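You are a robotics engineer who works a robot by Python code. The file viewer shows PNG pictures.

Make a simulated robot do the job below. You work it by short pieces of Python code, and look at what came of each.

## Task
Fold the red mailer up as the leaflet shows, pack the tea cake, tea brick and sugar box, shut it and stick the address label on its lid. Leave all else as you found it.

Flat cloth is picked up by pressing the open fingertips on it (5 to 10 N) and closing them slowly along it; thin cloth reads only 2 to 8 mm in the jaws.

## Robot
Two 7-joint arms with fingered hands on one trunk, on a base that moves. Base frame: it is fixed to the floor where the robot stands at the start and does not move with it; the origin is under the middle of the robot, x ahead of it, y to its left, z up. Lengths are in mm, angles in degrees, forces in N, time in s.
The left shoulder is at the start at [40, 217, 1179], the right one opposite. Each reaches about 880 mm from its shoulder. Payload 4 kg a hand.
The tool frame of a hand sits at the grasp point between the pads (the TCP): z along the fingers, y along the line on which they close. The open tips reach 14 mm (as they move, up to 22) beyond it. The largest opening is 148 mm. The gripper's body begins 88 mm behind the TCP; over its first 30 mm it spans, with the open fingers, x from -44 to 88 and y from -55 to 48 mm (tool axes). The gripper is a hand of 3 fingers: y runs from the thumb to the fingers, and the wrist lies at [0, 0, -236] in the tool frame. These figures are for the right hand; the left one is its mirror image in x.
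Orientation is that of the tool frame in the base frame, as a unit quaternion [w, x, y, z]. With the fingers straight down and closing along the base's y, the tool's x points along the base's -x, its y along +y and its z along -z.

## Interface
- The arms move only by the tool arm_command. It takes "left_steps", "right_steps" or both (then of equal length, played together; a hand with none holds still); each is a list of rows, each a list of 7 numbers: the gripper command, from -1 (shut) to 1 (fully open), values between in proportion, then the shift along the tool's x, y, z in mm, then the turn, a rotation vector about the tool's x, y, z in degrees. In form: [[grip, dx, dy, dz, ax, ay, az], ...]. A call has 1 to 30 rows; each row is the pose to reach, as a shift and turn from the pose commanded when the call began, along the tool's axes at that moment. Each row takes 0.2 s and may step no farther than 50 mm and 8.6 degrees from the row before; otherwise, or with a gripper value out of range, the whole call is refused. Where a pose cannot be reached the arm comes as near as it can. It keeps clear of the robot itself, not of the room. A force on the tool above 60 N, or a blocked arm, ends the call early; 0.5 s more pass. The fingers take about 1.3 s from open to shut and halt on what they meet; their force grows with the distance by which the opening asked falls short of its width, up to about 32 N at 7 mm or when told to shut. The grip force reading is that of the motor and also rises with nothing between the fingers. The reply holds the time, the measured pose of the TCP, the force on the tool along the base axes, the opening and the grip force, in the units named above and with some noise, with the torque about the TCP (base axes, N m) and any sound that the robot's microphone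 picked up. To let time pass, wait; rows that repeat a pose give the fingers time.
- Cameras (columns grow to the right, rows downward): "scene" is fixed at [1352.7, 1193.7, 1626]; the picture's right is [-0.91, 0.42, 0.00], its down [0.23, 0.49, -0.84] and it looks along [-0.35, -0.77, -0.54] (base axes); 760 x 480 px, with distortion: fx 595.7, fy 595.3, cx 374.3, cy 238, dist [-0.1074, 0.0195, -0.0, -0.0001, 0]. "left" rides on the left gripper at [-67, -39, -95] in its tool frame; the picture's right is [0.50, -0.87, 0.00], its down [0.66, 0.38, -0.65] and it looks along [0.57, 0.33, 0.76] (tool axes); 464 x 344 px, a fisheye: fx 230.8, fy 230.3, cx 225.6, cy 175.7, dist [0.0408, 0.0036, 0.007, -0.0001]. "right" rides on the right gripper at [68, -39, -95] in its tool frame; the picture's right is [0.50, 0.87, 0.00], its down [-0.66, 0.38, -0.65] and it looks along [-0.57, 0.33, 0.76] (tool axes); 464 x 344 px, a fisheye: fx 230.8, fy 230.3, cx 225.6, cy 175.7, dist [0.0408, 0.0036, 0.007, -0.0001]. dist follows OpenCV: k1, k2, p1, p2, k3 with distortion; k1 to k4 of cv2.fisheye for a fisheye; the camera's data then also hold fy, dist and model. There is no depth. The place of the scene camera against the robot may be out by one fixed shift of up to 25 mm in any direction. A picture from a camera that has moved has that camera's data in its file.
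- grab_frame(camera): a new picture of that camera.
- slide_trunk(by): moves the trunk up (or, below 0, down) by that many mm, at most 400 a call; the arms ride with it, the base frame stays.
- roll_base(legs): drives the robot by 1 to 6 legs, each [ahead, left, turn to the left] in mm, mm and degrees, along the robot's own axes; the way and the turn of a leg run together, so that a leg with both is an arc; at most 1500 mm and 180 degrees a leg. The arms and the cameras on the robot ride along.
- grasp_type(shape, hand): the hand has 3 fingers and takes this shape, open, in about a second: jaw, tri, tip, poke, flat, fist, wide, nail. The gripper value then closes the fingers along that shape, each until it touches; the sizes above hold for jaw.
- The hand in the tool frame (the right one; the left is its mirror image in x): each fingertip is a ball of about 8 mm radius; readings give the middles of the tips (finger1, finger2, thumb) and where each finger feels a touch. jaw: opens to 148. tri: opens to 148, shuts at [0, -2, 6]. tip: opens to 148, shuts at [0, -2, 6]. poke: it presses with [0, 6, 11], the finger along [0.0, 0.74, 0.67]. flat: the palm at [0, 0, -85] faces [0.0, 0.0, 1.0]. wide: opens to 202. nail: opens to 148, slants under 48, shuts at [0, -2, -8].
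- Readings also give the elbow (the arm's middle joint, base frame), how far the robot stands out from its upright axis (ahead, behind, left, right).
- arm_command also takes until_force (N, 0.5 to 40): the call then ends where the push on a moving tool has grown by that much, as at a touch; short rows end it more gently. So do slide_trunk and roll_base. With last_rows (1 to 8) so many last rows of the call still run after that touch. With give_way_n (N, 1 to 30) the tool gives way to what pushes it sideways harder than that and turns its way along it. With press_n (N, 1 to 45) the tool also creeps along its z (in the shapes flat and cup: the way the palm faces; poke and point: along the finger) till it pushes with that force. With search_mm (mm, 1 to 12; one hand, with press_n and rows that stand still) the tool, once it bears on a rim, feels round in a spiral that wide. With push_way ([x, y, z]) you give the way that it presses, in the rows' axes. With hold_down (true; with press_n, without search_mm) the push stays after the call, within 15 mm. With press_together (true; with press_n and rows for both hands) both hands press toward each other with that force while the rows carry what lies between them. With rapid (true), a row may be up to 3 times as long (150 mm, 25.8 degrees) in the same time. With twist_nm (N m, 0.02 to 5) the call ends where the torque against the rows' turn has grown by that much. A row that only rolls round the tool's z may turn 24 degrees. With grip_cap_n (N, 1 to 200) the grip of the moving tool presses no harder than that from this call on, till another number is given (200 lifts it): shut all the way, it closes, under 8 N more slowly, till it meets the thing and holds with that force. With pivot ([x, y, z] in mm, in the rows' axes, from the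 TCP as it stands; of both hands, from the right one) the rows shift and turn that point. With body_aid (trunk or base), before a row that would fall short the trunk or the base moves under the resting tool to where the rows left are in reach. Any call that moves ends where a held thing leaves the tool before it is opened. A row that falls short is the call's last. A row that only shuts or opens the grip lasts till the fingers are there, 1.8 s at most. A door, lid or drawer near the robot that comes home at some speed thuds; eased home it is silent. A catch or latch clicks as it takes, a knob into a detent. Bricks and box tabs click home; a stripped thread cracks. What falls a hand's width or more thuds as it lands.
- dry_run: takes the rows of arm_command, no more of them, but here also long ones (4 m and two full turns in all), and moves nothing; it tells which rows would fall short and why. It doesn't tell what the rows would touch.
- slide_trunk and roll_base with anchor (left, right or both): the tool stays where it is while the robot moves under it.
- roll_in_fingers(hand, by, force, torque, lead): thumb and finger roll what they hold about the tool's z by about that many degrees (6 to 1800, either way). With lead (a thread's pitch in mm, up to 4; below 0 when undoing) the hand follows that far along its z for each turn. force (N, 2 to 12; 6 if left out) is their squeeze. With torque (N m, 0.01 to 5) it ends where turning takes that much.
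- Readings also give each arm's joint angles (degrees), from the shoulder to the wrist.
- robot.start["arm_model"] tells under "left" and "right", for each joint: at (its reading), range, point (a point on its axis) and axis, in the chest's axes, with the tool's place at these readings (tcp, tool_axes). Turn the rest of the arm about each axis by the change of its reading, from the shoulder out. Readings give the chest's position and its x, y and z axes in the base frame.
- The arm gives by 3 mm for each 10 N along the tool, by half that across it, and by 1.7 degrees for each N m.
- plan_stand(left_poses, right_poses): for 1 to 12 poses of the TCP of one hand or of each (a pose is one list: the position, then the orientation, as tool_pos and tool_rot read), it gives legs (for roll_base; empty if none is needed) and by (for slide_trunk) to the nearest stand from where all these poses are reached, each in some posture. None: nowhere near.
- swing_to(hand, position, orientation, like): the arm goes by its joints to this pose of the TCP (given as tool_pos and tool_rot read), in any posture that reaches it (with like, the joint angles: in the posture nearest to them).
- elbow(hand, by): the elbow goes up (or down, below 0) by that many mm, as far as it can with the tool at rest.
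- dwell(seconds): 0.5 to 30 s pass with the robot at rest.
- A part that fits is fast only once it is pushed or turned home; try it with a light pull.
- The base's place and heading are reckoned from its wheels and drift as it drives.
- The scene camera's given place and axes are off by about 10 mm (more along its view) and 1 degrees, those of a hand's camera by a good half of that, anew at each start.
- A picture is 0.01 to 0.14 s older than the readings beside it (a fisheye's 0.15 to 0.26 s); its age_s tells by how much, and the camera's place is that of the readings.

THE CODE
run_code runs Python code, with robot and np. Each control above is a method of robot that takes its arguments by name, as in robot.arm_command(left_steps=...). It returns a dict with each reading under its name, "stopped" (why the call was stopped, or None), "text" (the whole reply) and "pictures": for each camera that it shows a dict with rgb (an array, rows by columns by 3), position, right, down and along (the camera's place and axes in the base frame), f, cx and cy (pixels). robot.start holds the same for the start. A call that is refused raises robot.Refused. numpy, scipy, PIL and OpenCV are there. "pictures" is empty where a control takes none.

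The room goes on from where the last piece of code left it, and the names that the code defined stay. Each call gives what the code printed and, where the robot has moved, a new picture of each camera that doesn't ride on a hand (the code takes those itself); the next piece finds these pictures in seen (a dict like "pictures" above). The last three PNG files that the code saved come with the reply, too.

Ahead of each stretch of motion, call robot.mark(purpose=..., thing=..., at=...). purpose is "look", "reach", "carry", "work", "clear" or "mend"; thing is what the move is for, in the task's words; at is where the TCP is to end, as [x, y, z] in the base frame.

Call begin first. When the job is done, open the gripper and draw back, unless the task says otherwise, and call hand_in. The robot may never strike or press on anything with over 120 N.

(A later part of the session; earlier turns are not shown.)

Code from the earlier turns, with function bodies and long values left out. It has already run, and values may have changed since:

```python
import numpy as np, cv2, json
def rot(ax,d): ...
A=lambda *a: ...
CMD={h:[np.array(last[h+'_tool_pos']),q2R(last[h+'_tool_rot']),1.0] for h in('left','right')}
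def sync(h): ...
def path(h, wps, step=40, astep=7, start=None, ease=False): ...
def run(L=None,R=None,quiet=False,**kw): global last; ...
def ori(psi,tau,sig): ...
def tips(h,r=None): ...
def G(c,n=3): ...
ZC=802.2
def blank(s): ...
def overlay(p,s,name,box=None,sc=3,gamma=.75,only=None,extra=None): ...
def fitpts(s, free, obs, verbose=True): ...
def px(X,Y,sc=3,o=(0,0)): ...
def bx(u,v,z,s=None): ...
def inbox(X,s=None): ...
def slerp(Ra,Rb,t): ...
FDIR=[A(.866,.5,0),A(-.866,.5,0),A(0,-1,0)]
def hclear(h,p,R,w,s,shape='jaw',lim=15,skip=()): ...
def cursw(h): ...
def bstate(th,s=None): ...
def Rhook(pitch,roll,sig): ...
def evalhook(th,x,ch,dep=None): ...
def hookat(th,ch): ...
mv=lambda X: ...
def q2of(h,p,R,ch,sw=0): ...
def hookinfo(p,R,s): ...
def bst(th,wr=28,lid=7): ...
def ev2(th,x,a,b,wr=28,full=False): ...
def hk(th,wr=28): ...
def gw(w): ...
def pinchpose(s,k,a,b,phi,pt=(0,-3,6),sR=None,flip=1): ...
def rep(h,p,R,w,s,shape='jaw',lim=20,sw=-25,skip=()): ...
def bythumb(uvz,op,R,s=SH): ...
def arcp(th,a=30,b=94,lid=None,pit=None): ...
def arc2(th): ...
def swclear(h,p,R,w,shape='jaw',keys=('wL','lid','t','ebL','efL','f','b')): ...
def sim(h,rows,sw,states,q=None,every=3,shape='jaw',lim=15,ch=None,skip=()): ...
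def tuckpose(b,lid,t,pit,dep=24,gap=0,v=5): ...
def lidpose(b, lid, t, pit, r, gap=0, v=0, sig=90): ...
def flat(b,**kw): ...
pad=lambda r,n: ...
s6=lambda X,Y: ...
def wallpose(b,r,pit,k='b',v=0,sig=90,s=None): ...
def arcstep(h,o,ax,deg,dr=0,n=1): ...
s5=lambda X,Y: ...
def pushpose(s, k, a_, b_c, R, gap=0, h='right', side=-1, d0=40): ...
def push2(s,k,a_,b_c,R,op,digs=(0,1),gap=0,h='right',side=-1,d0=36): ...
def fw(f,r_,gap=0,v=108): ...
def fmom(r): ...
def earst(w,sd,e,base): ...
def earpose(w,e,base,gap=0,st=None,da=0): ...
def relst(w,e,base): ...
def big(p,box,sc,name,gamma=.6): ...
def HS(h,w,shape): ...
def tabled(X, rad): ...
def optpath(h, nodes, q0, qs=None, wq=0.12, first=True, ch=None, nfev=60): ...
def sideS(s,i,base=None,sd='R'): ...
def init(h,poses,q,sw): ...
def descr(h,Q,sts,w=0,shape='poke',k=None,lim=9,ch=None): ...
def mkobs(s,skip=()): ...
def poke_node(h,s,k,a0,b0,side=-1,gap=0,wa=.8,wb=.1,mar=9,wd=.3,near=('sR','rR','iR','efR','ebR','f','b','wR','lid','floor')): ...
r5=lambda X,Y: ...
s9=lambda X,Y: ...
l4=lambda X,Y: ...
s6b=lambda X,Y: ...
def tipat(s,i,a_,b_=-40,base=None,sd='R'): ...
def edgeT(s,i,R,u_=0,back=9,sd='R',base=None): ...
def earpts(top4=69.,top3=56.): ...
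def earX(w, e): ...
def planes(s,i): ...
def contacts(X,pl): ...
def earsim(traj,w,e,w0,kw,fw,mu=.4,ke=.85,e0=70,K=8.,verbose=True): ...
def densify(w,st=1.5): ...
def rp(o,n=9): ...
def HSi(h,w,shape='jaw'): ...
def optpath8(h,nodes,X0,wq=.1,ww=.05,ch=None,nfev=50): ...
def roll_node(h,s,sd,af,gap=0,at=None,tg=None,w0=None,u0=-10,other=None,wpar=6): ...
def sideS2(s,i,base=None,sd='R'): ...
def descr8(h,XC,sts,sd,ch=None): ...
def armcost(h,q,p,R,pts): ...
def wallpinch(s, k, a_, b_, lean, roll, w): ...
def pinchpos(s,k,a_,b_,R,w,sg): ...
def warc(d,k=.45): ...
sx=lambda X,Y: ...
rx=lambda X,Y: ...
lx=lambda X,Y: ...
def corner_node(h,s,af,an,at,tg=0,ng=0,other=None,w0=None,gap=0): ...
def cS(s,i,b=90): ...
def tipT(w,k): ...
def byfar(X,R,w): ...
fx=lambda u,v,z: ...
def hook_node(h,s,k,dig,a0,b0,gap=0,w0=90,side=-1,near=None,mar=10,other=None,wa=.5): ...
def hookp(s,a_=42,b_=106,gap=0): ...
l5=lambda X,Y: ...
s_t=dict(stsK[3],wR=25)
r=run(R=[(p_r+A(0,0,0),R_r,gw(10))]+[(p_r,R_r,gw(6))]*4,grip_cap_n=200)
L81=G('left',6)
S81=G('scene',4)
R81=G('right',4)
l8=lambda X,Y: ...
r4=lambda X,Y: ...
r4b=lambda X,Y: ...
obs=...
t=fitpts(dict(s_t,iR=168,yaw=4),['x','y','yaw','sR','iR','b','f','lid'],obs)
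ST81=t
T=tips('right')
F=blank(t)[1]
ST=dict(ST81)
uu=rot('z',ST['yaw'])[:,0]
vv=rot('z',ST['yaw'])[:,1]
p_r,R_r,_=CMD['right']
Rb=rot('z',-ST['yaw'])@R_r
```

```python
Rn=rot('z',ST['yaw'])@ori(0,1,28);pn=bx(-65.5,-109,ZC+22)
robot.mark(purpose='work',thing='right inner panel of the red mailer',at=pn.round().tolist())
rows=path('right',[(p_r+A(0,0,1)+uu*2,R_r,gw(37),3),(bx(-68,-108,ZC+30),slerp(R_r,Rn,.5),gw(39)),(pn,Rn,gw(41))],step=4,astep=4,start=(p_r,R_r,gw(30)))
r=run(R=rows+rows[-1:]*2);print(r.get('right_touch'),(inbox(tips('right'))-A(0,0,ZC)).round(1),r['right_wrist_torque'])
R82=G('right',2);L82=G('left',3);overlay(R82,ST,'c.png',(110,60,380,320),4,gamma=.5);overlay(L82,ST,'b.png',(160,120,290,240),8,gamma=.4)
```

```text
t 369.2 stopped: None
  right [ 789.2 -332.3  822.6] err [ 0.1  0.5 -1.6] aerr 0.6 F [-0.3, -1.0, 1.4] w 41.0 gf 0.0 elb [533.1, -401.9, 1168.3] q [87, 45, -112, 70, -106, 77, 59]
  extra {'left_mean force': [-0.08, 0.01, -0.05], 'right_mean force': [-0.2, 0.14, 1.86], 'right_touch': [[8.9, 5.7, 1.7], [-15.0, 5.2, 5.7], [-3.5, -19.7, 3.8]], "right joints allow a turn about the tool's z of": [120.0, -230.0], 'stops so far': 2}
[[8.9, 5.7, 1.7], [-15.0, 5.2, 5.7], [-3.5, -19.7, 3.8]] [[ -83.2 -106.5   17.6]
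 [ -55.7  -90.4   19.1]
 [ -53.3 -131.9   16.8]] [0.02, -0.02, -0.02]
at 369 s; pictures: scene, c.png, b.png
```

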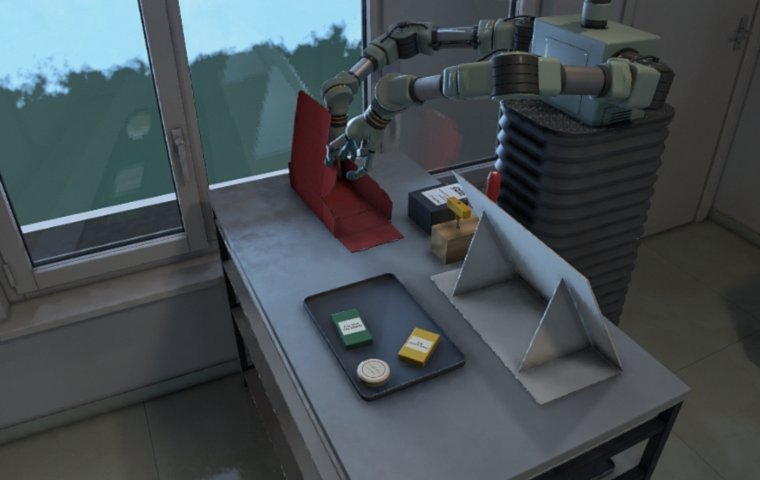

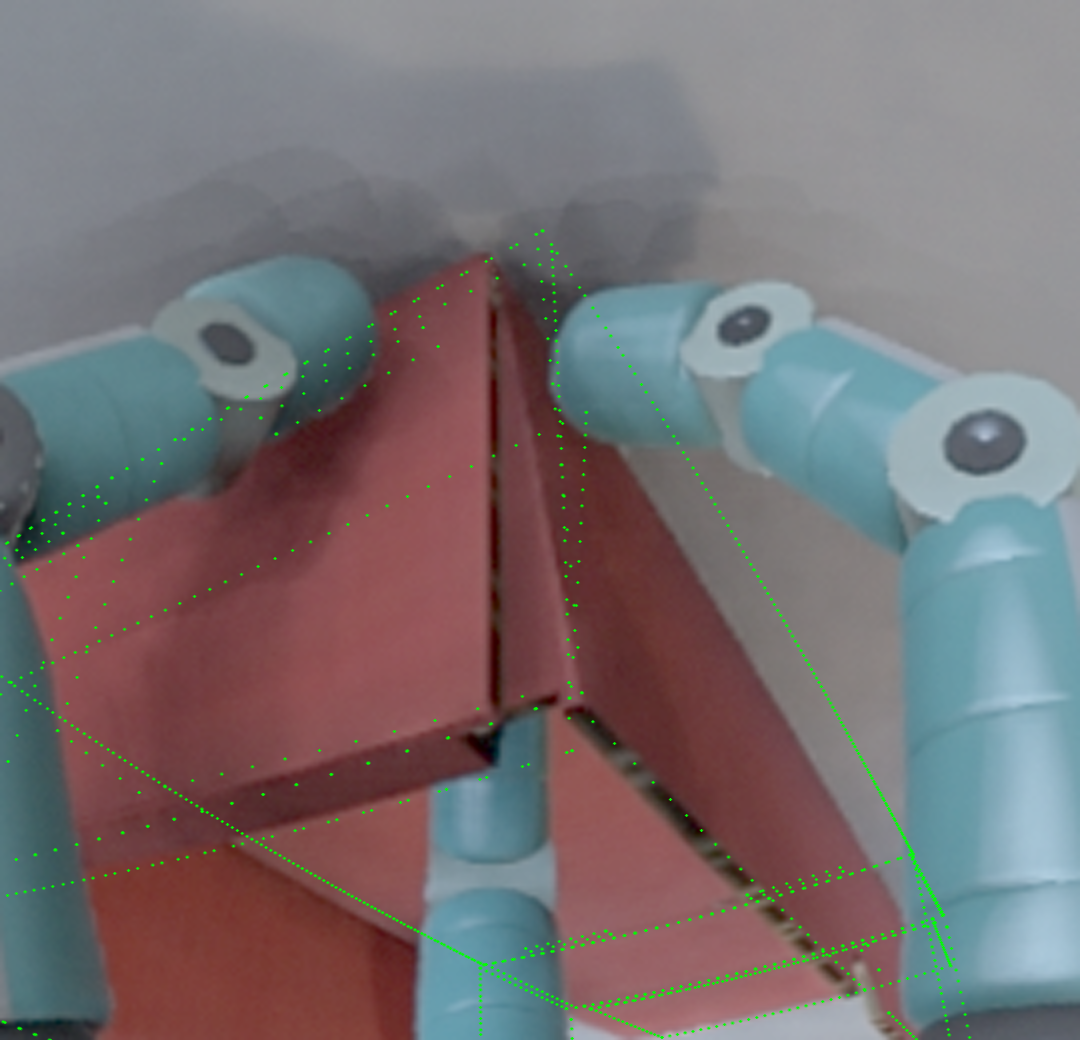

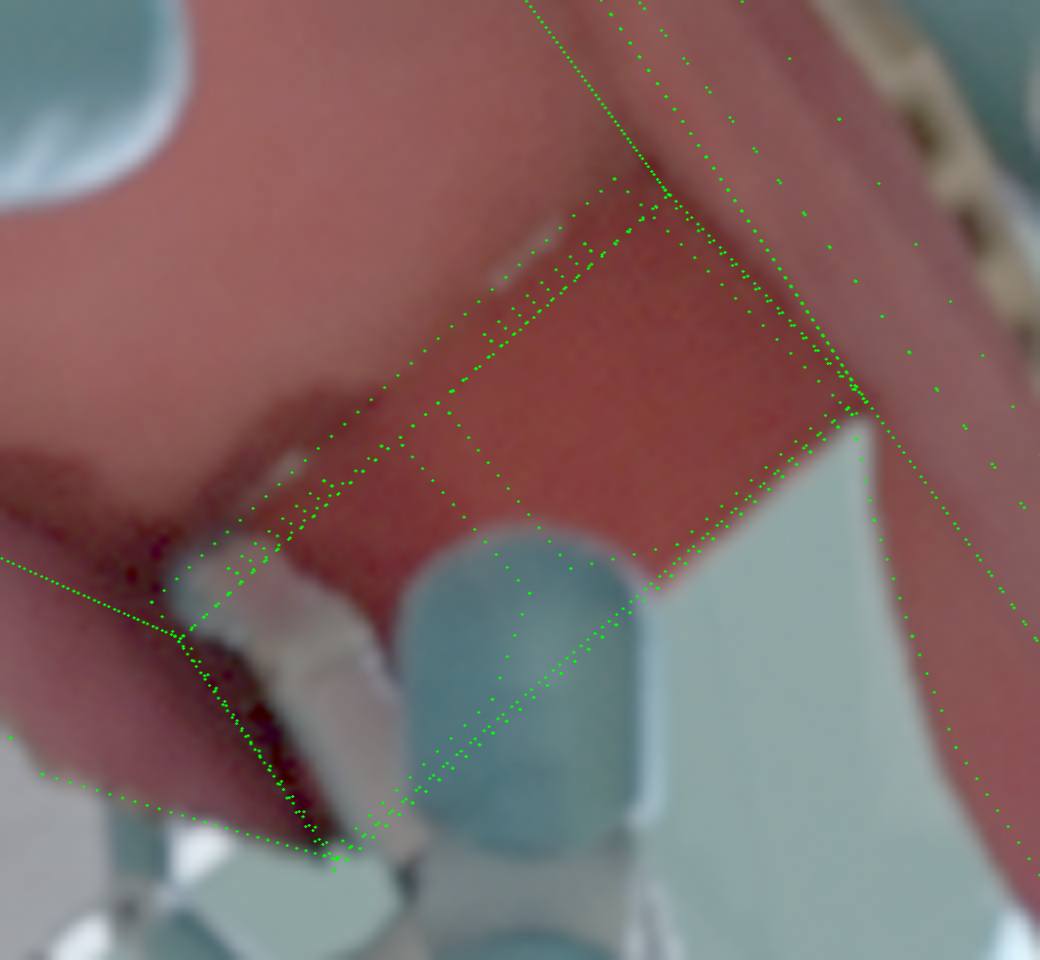

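```python
p_r,R_r,_=CMD['right']
robot.mark(purpose='work',thing='right inner panel of the red mailer',at=(p_r-vv*4).round().tolist())
r=run(R=[(p_r-vv*k*.8,R_r,gw(w_)) for k,w_ in enumerate((34,27,20,13,6,0))]+[(p_r-vv*4,R_r,-1)]*4);print(r.get('right_touch'),(inbox(tips('right'))-A(0,0,ZC)).round(1),r['right_wrist_torque']);print([l for l in r['text'].split('\n') if 'sound' in l or 'click' in l or 'heard' in l])
R83=G('right',2);L83=G('left',4);overlay(R83,ST,'c.png',(110,60,380,320),4,gamma=.5);overlay(L83,ST,'b.png',(160,120,290,240),8,gamma=.4)
```

```text
t 372.4 stopped: None
  right [ 788.9 -337.1  821.7] err [-0.5 -0.3 -2.5] aerr 0.6 F [0.9, -1.3, 0.1] w 31.9 gf 31.7 elb [531.4, -405.2, 1170.7] q [87, 45, -112, 69, -106, 77, 58]
  extra {'left_mean force': [0.16, 0.29, 0.1], 'right_mean force': [0.17, 0.03, -0.02], 'right_touch': [[4.3, 1.7, -0.6], [-4.7, 0.8, 3.9], [-1.7, -14.4, 2.1]], "right joints allow a turn about the tool's z of": [120.0, -230.0], 'stops so far': 2}
[[4.3, 1.7, -0.6], [-4.7, 0.8, 3.9], [-1.7, -14.4, 2.1]] [[ -74.1 -114.5   19.3]
 [ -60.4 -106.2   21. ]
 [ -57.3 -129.9   17.2]] [0.06, -0.03, -0.05]
[]
at 372 s; pictures: scene, c.png, b.png
```

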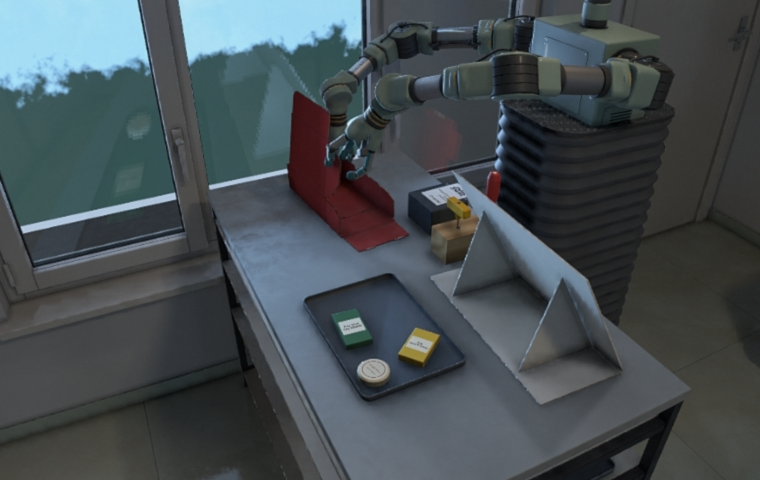

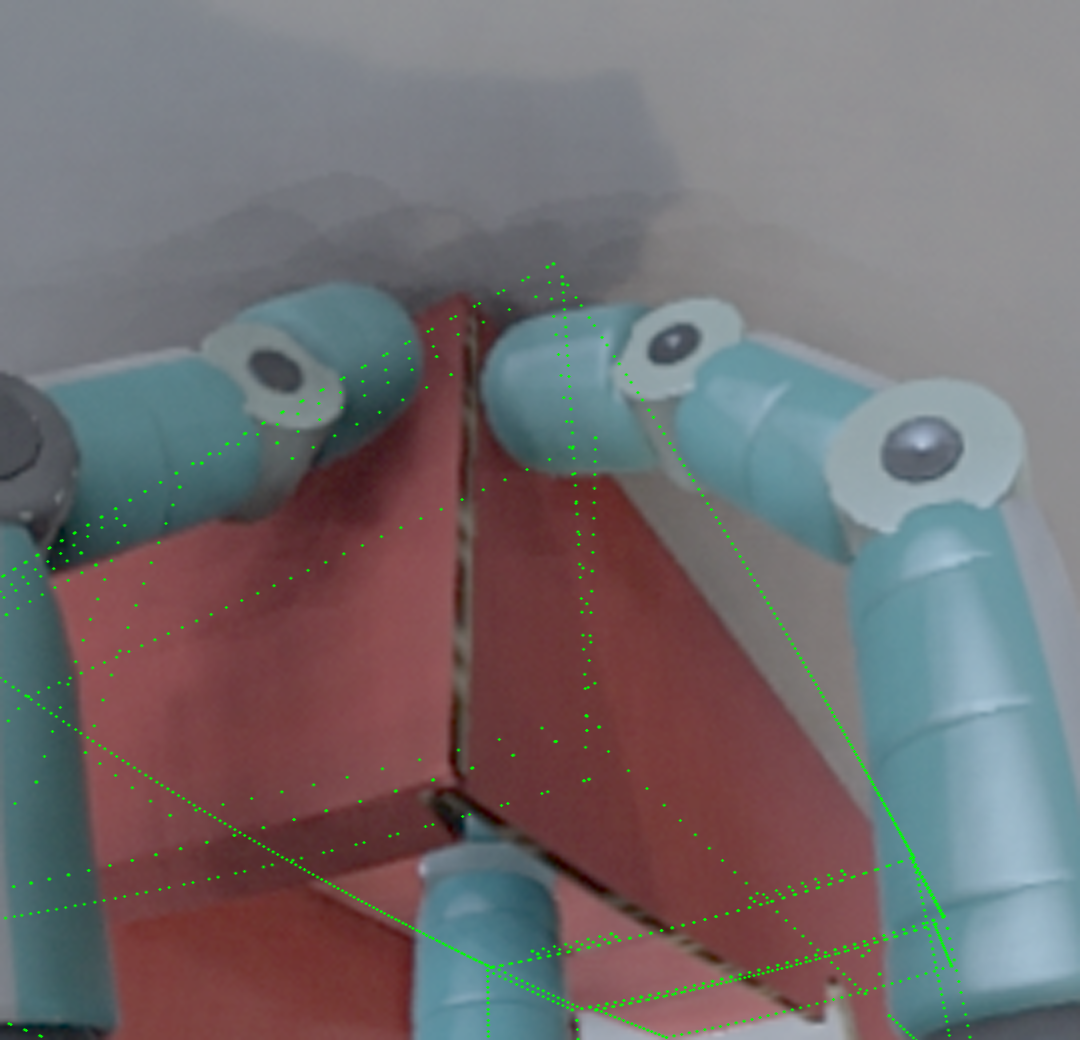

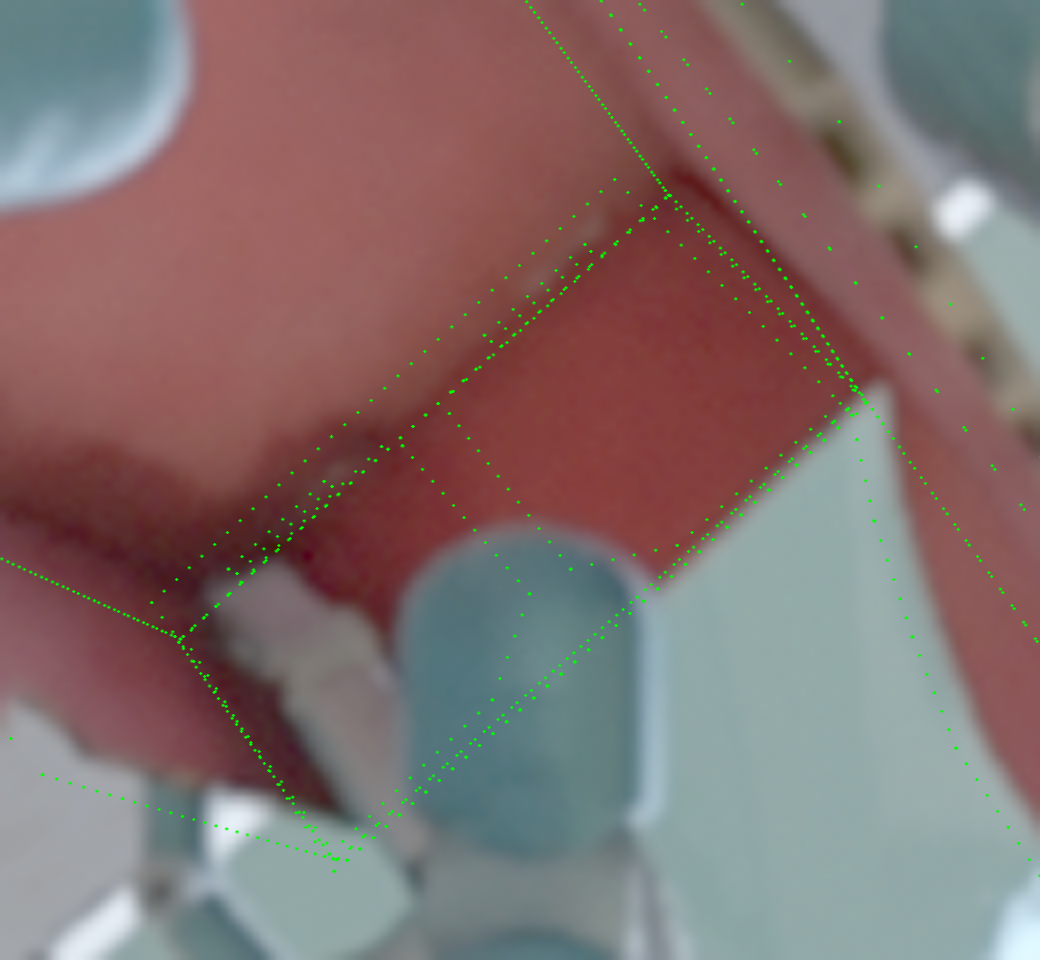

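```python
print([k for k in r if k not in('pictures',)]);print(r['right_fingertips'])
S83=G('scene',4);L83=G('left',6);big(L83,(160,120,290,240),8,'b.png',.35);big(R83,(110,100,380,344),4,'c.png',.5);big(S83,(250,90,420,260),6,'a.png',.55)
```

```text
['stopped', 'text', 'clock', 'left_tool_pos', 'left_tool_rot', 'left_wrist_force', 'left_mean force', 'left_wrist_torque', 'left_width', 'left_gripper_force', 'left_shape', 'left_fingertips', 'left_joint angles', 'left_elbow', 'right_tool_pos', 'right_tool_rot', 'right_wrist_force', 'right_mean force', 'right_wrist_torque', 'right_width', 'right_gripper_force', 'right_shape', 'right_fingertips', 'right_touch', 'right_joint angles', 'right_elbow', "right joints allow a turn about the tool's z of", 'trunk travel left (down, up)', 'robot x, y, heading', 'stands out', 'chest position', 'chest axes', 'stops so far']
[[7.7, 2.6, 0.1], [-8.3, 3.7, -1.4], [-0.1, -18.7, 2.5]]
at 372 s; pictures: b.png, c.png, a.png
```

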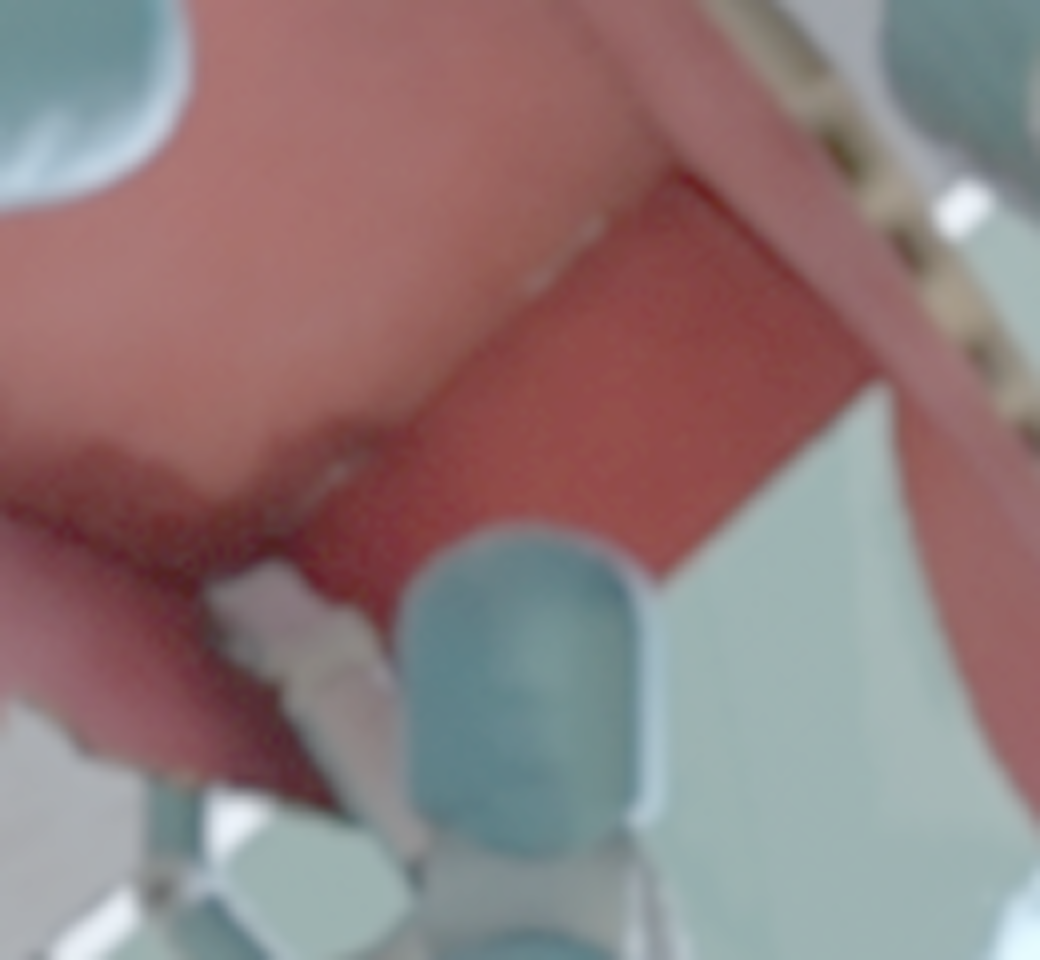

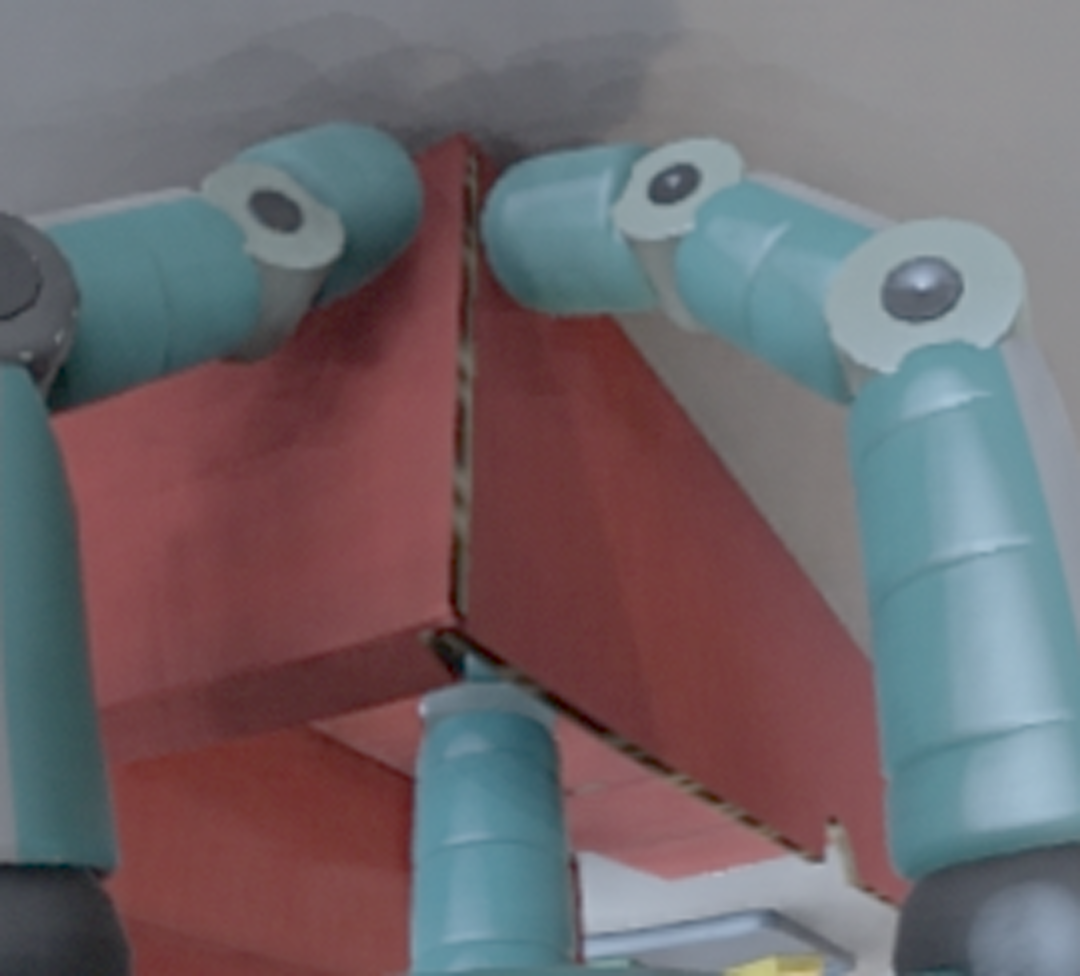

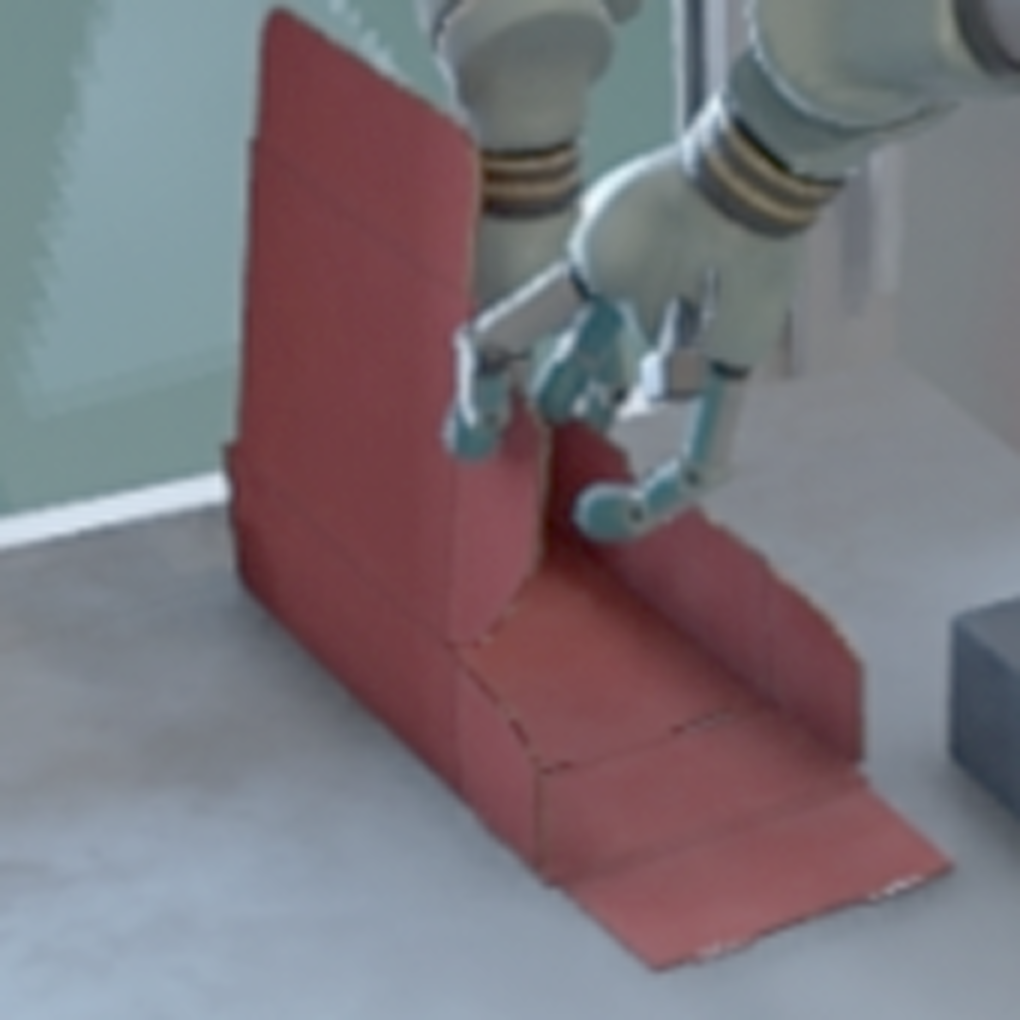

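```python
r4=lambda X,Y:px(X,Y,4,(110,100))
obs=[(S83,'iL',1,sx(957,868)),(S83,'iL',2,sx(655,970)),(S83,'t',1,sx(270,17)),(S83,'efL',3,sx(864,665)),(S83,'floor',3,sx(243,578)),(S83,'lid',3,sx(452,648)),(S83,'ebL',1,sx(548,884)),
(R83,'floor',0,r4(465,137)),(R83,'sR',1,r4(457,612)),(R83,'iL',2,r4(672,880)),
(L83,'iR',2,l8(675,175)),(L83,'iR',3,l8(883,378)),(L83,'iR',('e',1),l8(410,412)),(L83,'iR',('e',1),l8(490,335))]
t=fitpts(dict(ST,iR=168,yaw=7,x=855),['x','y','yaw','sR','iR','b','f','lid'],obs);ST83=t
T=tips('right');print((inbox(T,t)-A(0,0,ZC)).round(1));F=blank(t)[1]
for k,j in(('f',0),('iR',1),('sR',2),('f',1)): o,a,b,n=F[k];print(k,j,((T[j]-o)@np.array([a,b,n]).T).round(1))
overlay(L83,t,'b.png',(160,120,290,240),8,gamma=.4);overlay(R83,t,'c.png',(110,100,380,344),4,gamma=.5)
```

```text
{'x': 854.1, 'y': -217.0, 'yaw': 6.9, 'sR': 91.5, 'iR': 180.8, 'b': 93.3, 'f': 91.9, 'lid': 5.0} res [-0.1  0.9  0.9  0.6  0.   1.9  0.1  0.3 -1.5  1.  -0.  -0.8 -1.4 -1.3  0.1 -0.   0.2 -0.6 -0.  -0.6 -0.2 -1.  -0.1 -2.7 -0.3 -0.4]
[[ -87.2 -112.4   19.3]
 [ -73.3 -104.5   21. ]
 [ -71.1 -128.3   17.2]]
f 0 [  19.1 -112.4   -6.9]
iR 1 [ 53.4 -73.3 -12.7]
sR 2 [ 17.  -71.1  -5.7]
f 1 [  21.2 -104.5    7. ]
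at 372 s; pictures: b.png, c.png
```

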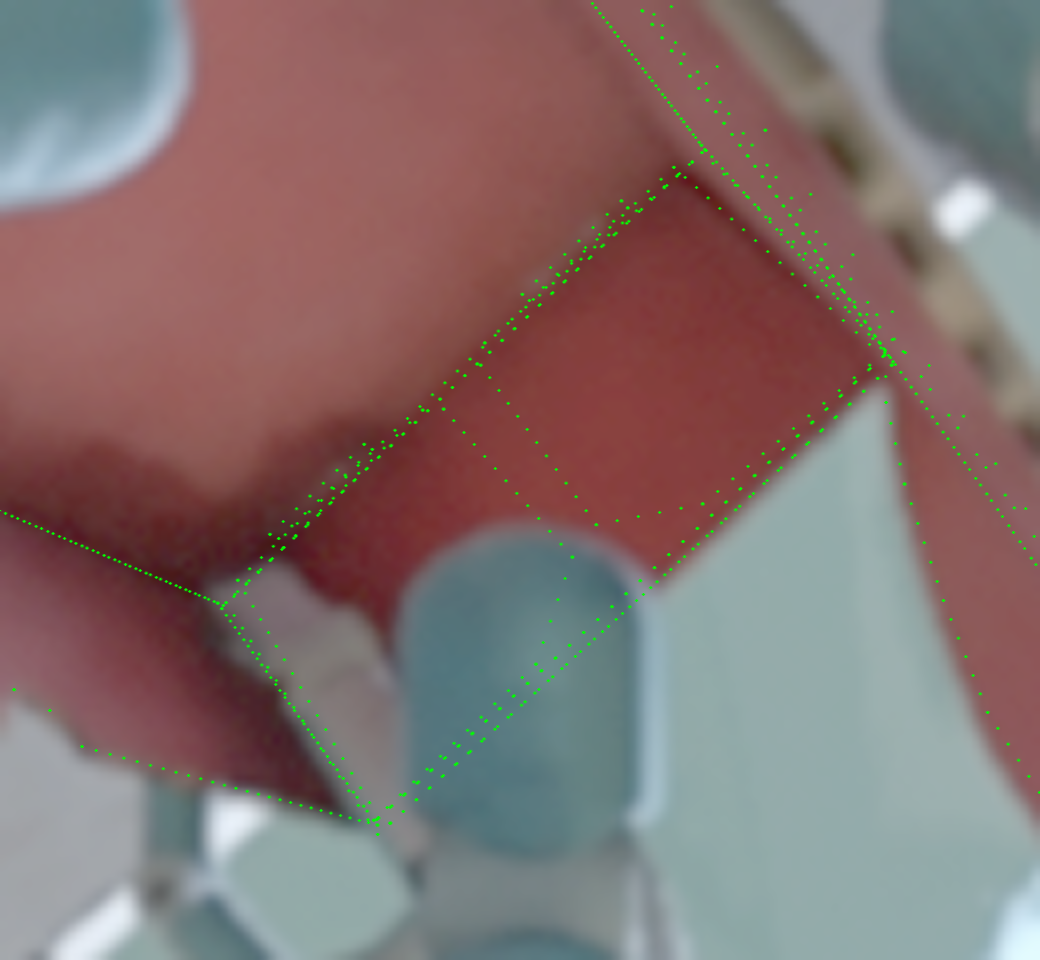

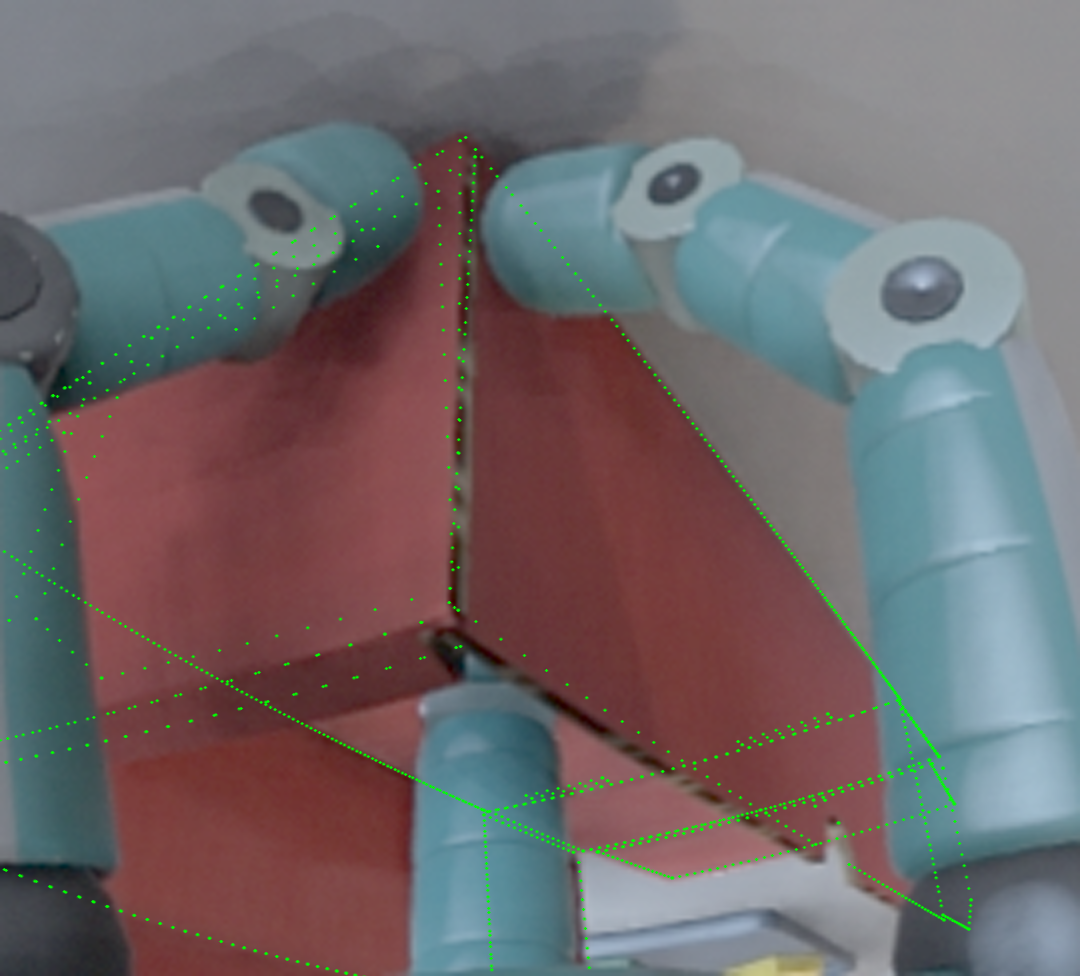

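```python
ST=dict(ST83);uu=rot('z',ST['yaw'])[:,0];vv=rot('z',ST['yaw'])[:,1]
sync('right');p_r,R_r,_=CMD['right']
robot.mark(purpose='clear',thing='right inner panel of the red mailer',at=(p_r+vv*3).round().tolist())
r=run(R=[(p_r+vv*k*.6,R_r,gw(w_)) for k,w_ in enumerate((20,28,34,40,44,44,44))]);print(r.get('right_touch'),(inbox(tips('right'))-A(0,0,ZC)).round(1),r['right_fingertips'])
R84=G('right',3);L84=G('left',6);overlay(R84,ST,'c.png',(110,100,380,344),4,gamma=.5);big(L84,(160,120,290,240),8,'b.png',.35)
```

```text
t 374.9 stopped: None
  right [ 787.6 -334.4  822.6] err [-0.9 -0.9  0.9] aerr 0.1 F [0.1, -0.4, 0.0] w 44.0 gf 0.1 elb [531.4, -405.2, 1170.7] q [87, 45, -112, 70, -106, 77, 60]
  extra {"right joints allow a turn about the tool's z of": [120.0, -230.0], 'stops so far': 2}
None [[-109.3 -106.9   15. ]
 [ -63.3  -84.9   14.3]
 [ -67.2 -134.5   14.4]] [[25.7, 14.0, 5.0], [-25.3, 14.3, 6.2], [-0.6, -28.9, 6.3]]
at 375 s; pictures: scene, c.png, b.png
```

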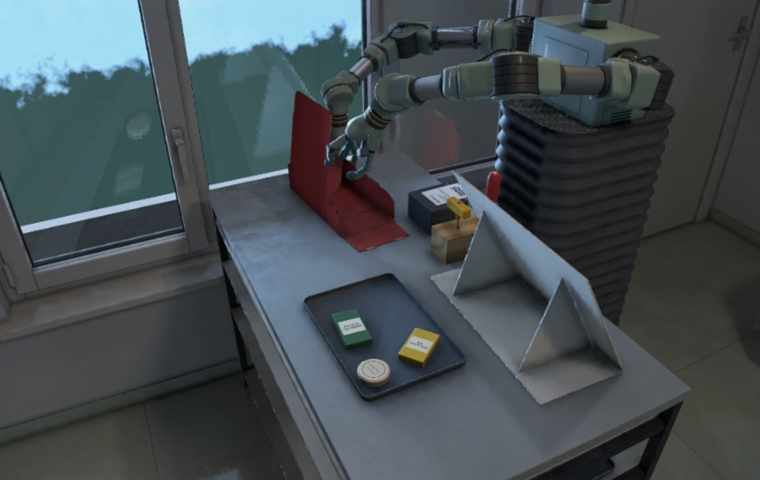

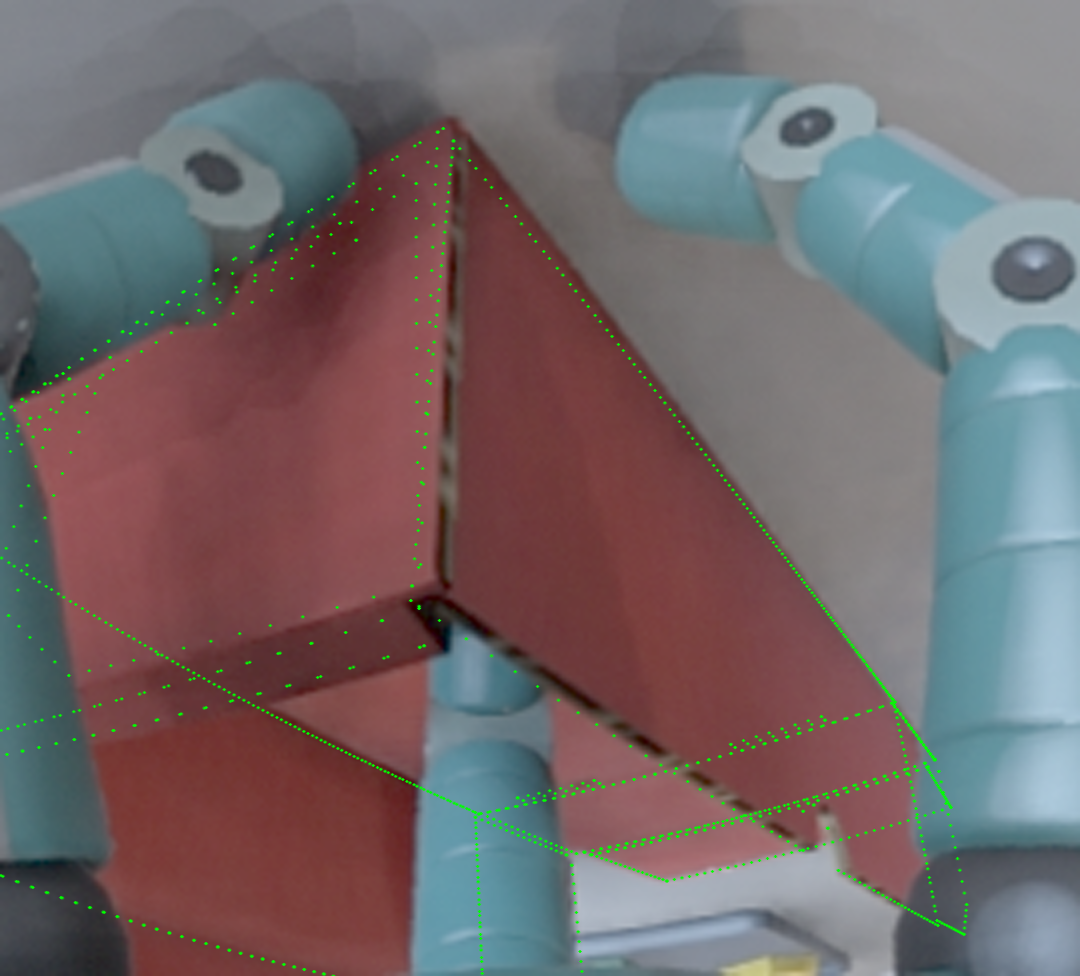

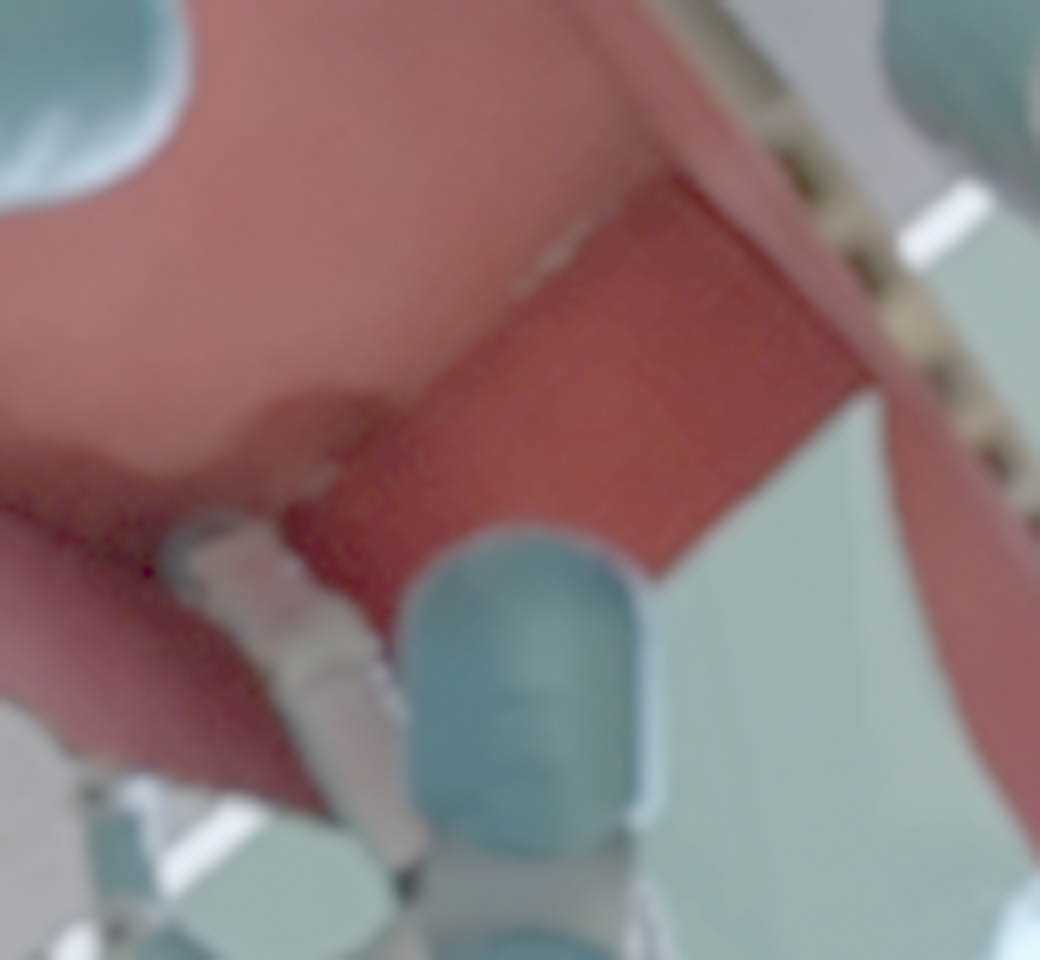

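```python
p_r,R_r,_=CMD['right'];Rz_=lambda th:rot('z',ST['yaw'])@ori(0,1,th);zt=ZC+21
wp=[(bx(-75,-118,zt),Rz_(44),gw(54)),(bx(-71,-122.5,zt),Rz_(60),gw(56)),(bx(-50,-122.5,zt),Rz_(60),gw(56)),(bx(-22,-120,zt),Rz_(60),gw(50))]
rows=path('right',wp,step=10,astep=6);s_t=dict(ST,iR=174,sR=90,wR=25)
sim('right',rows,cursw('right'),s_t,every=1,lim=8,skip=('floor',))
```

```text
0 [ 790. -336.  822.] 570 [86, 44, -112, 67, -105, 77, 53] 0.0 el [ 538. -402. 1167.] {'ymin': -471, 'disp': 261} {'efR': (6, 'tip2'), 'sR': (4, 'tip2')}
1 [ 791. -338.  822.] 572 [86, 44, -113, 67, -104, 77, 48] 0.0 el [ 538. -402. 1167.] {'ymin': -471, 'disp': 263} {'sR': (6, 'tip2')}
2 [ 792. -341.  823.] 573 [86, 44, -112, 66, -104, 77, 42] 0.0 el [ 538. -401. 1167.] {'ymin': -471, 'disp': 266} {}
3 [ 794. -343.  823.] 575 [86, 44, -112, 65, -104, 77, 37] 0.0 el [ 538. -401. 1166.] {'ymin': -471, 'disp': 269} {'f': (7, 'f1.0')}
4 [ 795. -344.  823.] 577 [86, 43, -112, 64, -104, 77, 31] 0.0 el [ 539. -400. 1166.] {'ymin': -470, 'disp': 271} {'f': (4, 'f1.0')}
5 [ 797. -346.  823.] 579 [86, 43, -112, 64, -103, 77, 25] 0.0 el [ 540. -399. 1165.] {'ymin': -469, 'disp': 272} {'f': (0, 'f1.0')}
6 [ 798. -347.  823.] 581 [86, 43, -112, 63, -103, 78, 19] 0.0 el [ 541. -398. 1165.] {'ymin': -468, 'disp': 274} {'f': (-4, 'f1.0'), 'sR': (7, 'tip2')}
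7 [ 805. -346.  823.] 587 [86, 42, -112, 60, -103, 78, 18] 0.0 el [ 546. -392. 1163.] {'ymin': -461, 'disp': 275} {'f': (3, 'f1.0'), 'sR': (7, 'tip2')}
8 [ 812. -345.  823.] 593 [85, 40, -112, 58, -102, 78, 16] 0.0 el [ 551. -385. 1161.] {'ymin': -454, 'disp': 277} {'sR': (7, 'tip2')}
9 [ 819. -345.  823.] 599 [85, 39, -111, 55, -101, 79, 14] 0.0 el [ 556. -377. 1158.] {'ymin': -447, 'disp': 278} {'sR': (7, 'tip2')}
10 [ 828. -343.  823.] 607 [84, 37, -111, 51, -101, 80, 12] 0.0 el [ 563. -366. 1155.] {'ymin': -445, 'disp': 280} {'efR': (7, 'tip2'), 'sR': (6, 'tip0')}
11 [ 838. -341.  823.] 615 [84, 35, -111, 46, -100, 81, 9] 0.0 el [ 570. -354. 1151.] {'ymin': -443, 'disp': 281} {'efR': (7, 'tip2'), 'ebR': (8, 'tip2'), 'sR': (5, 'tip0')}
12 [ 847. -339.  823.] 623 [83, 32, -110, 41, -99, 82, 6] 0.0 el [ 578. -341. 1147.] {'ymin': -441, 'disp': 283} {'efR': (5, 'tip0'), 'ebR': (5, 'tip2'), 'sR': (3, 'tip0')}
at 375 s; pictures: none, as the robot has not moved
```

```python
Rz_=lambda th,pt=1:rot('z',ST['yaw'])@ori(0,pt,th)
wp=[(bx(-73,-120,zt),Rz_(42),gw(54)),(bx(-68,-125,zt),Rz_(50),gw(58)),(bx(-55,-125,zt),Rz_(55,2),gw(58)),(bx(-30,-119.5,zt),Rz_(60,3),gw(48))]
rows=path('right',wp,step=10,astep=6)
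print([hclear('right',p,R,(g+1)*74,s_t,'jaw',5,('floor',)) for p,R,g in rows])
robot.mark(purpose='reach',thing='right side wall of the red mailer',at=wp[-1][0].round().tolist())
r=run(R=rows);print(r.get('right_touch'),(inbox(tips('right'))-A(0,0,ZC)).round(1))
p_r,R_r,_=CMD['right'];pe=bx(-30,-121,zt)
robot.mark(purpose='work',thing='right inner panel of the red mailer',at=pe.round().tolist())
r=run(R=[(p_r+(pe-p_r)*k/4,R_r,gw(w_)) for k,w_ in enumerate((38,28,18,8,0))]+[(pe,R_r,-1)]*4);print(r.get('right_touch'),(inbox(tips('right'))-A(0,0,ZC)).round(1),r['right_fingertips'])
R85=G('right',3);L85=G('left',6);overlay(R85,ST,'c.png',(110,100,380,344),4,gamma=.5);big(L85,(160,120,290,240),8,'b.png',.35)
```

```text
[{}, {}, {}, {}, {}, {}, {}, {}, {'sR': (4, 'tip0')}, {'efR': (4, 'tip2'), 'sR': (2, 'tip0')}]
t 377.4 stopped: None
  right [ 837.8 -339.8  825.5] err [-0.9 -0.6  2.3] aerr 0.6 F [0.8, 0.7, 0.1] w 46.0 gf 0.1 elb [561.7, -366.2, 1161.0] q [85, 37, -112, 52, -100, 77, 14]
  extra {"right joints allow a turn about the tool's z of": [160.0, -180.0], 'stops so far': 2}
None [[ -57.8 -135.5   16.3]
 [ -30.9  -89.    17.4]
 [  -2.8 -135.4   18.7]]
t 379.8 stopped: None
  right [ 838.2 -340.5  824.5] err [-0.7  0.2  1.3] aerr 0.5 F [0.1, 0.2, -0.1] w 21.3 gf 32.2 elb [561.7, -366.2, 1161.0] q [85, 37, -111, 52, -100, 77, 14]
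  extra {'left_mean force': [-0.49, 0.14, 0.11], 'right_mean force': [0.58, 0.14, -0.05], 'right_touch': [None, [-7.2, 5.3, 3.9], [-1.2, -7.4, 1.9]], "right joints allow a turn about the tool's z of": [160.0, -180.0], 'stops so far': 2}
[None, [-7.2, 5.3, 3.9], [-1.2, -7.4, 1.9]] [[ -32.  -126.5   24.1]
 [ -32.  -107.2   19.6]
 [ -21.9 -125.4   20.5]] [[5.6, -1.8, -1.8], [-11.0, 8.0, 2.6], [-0.3, -9.8, 2.2]]
at 380 s; pictures: scene, c.png, b.png
```

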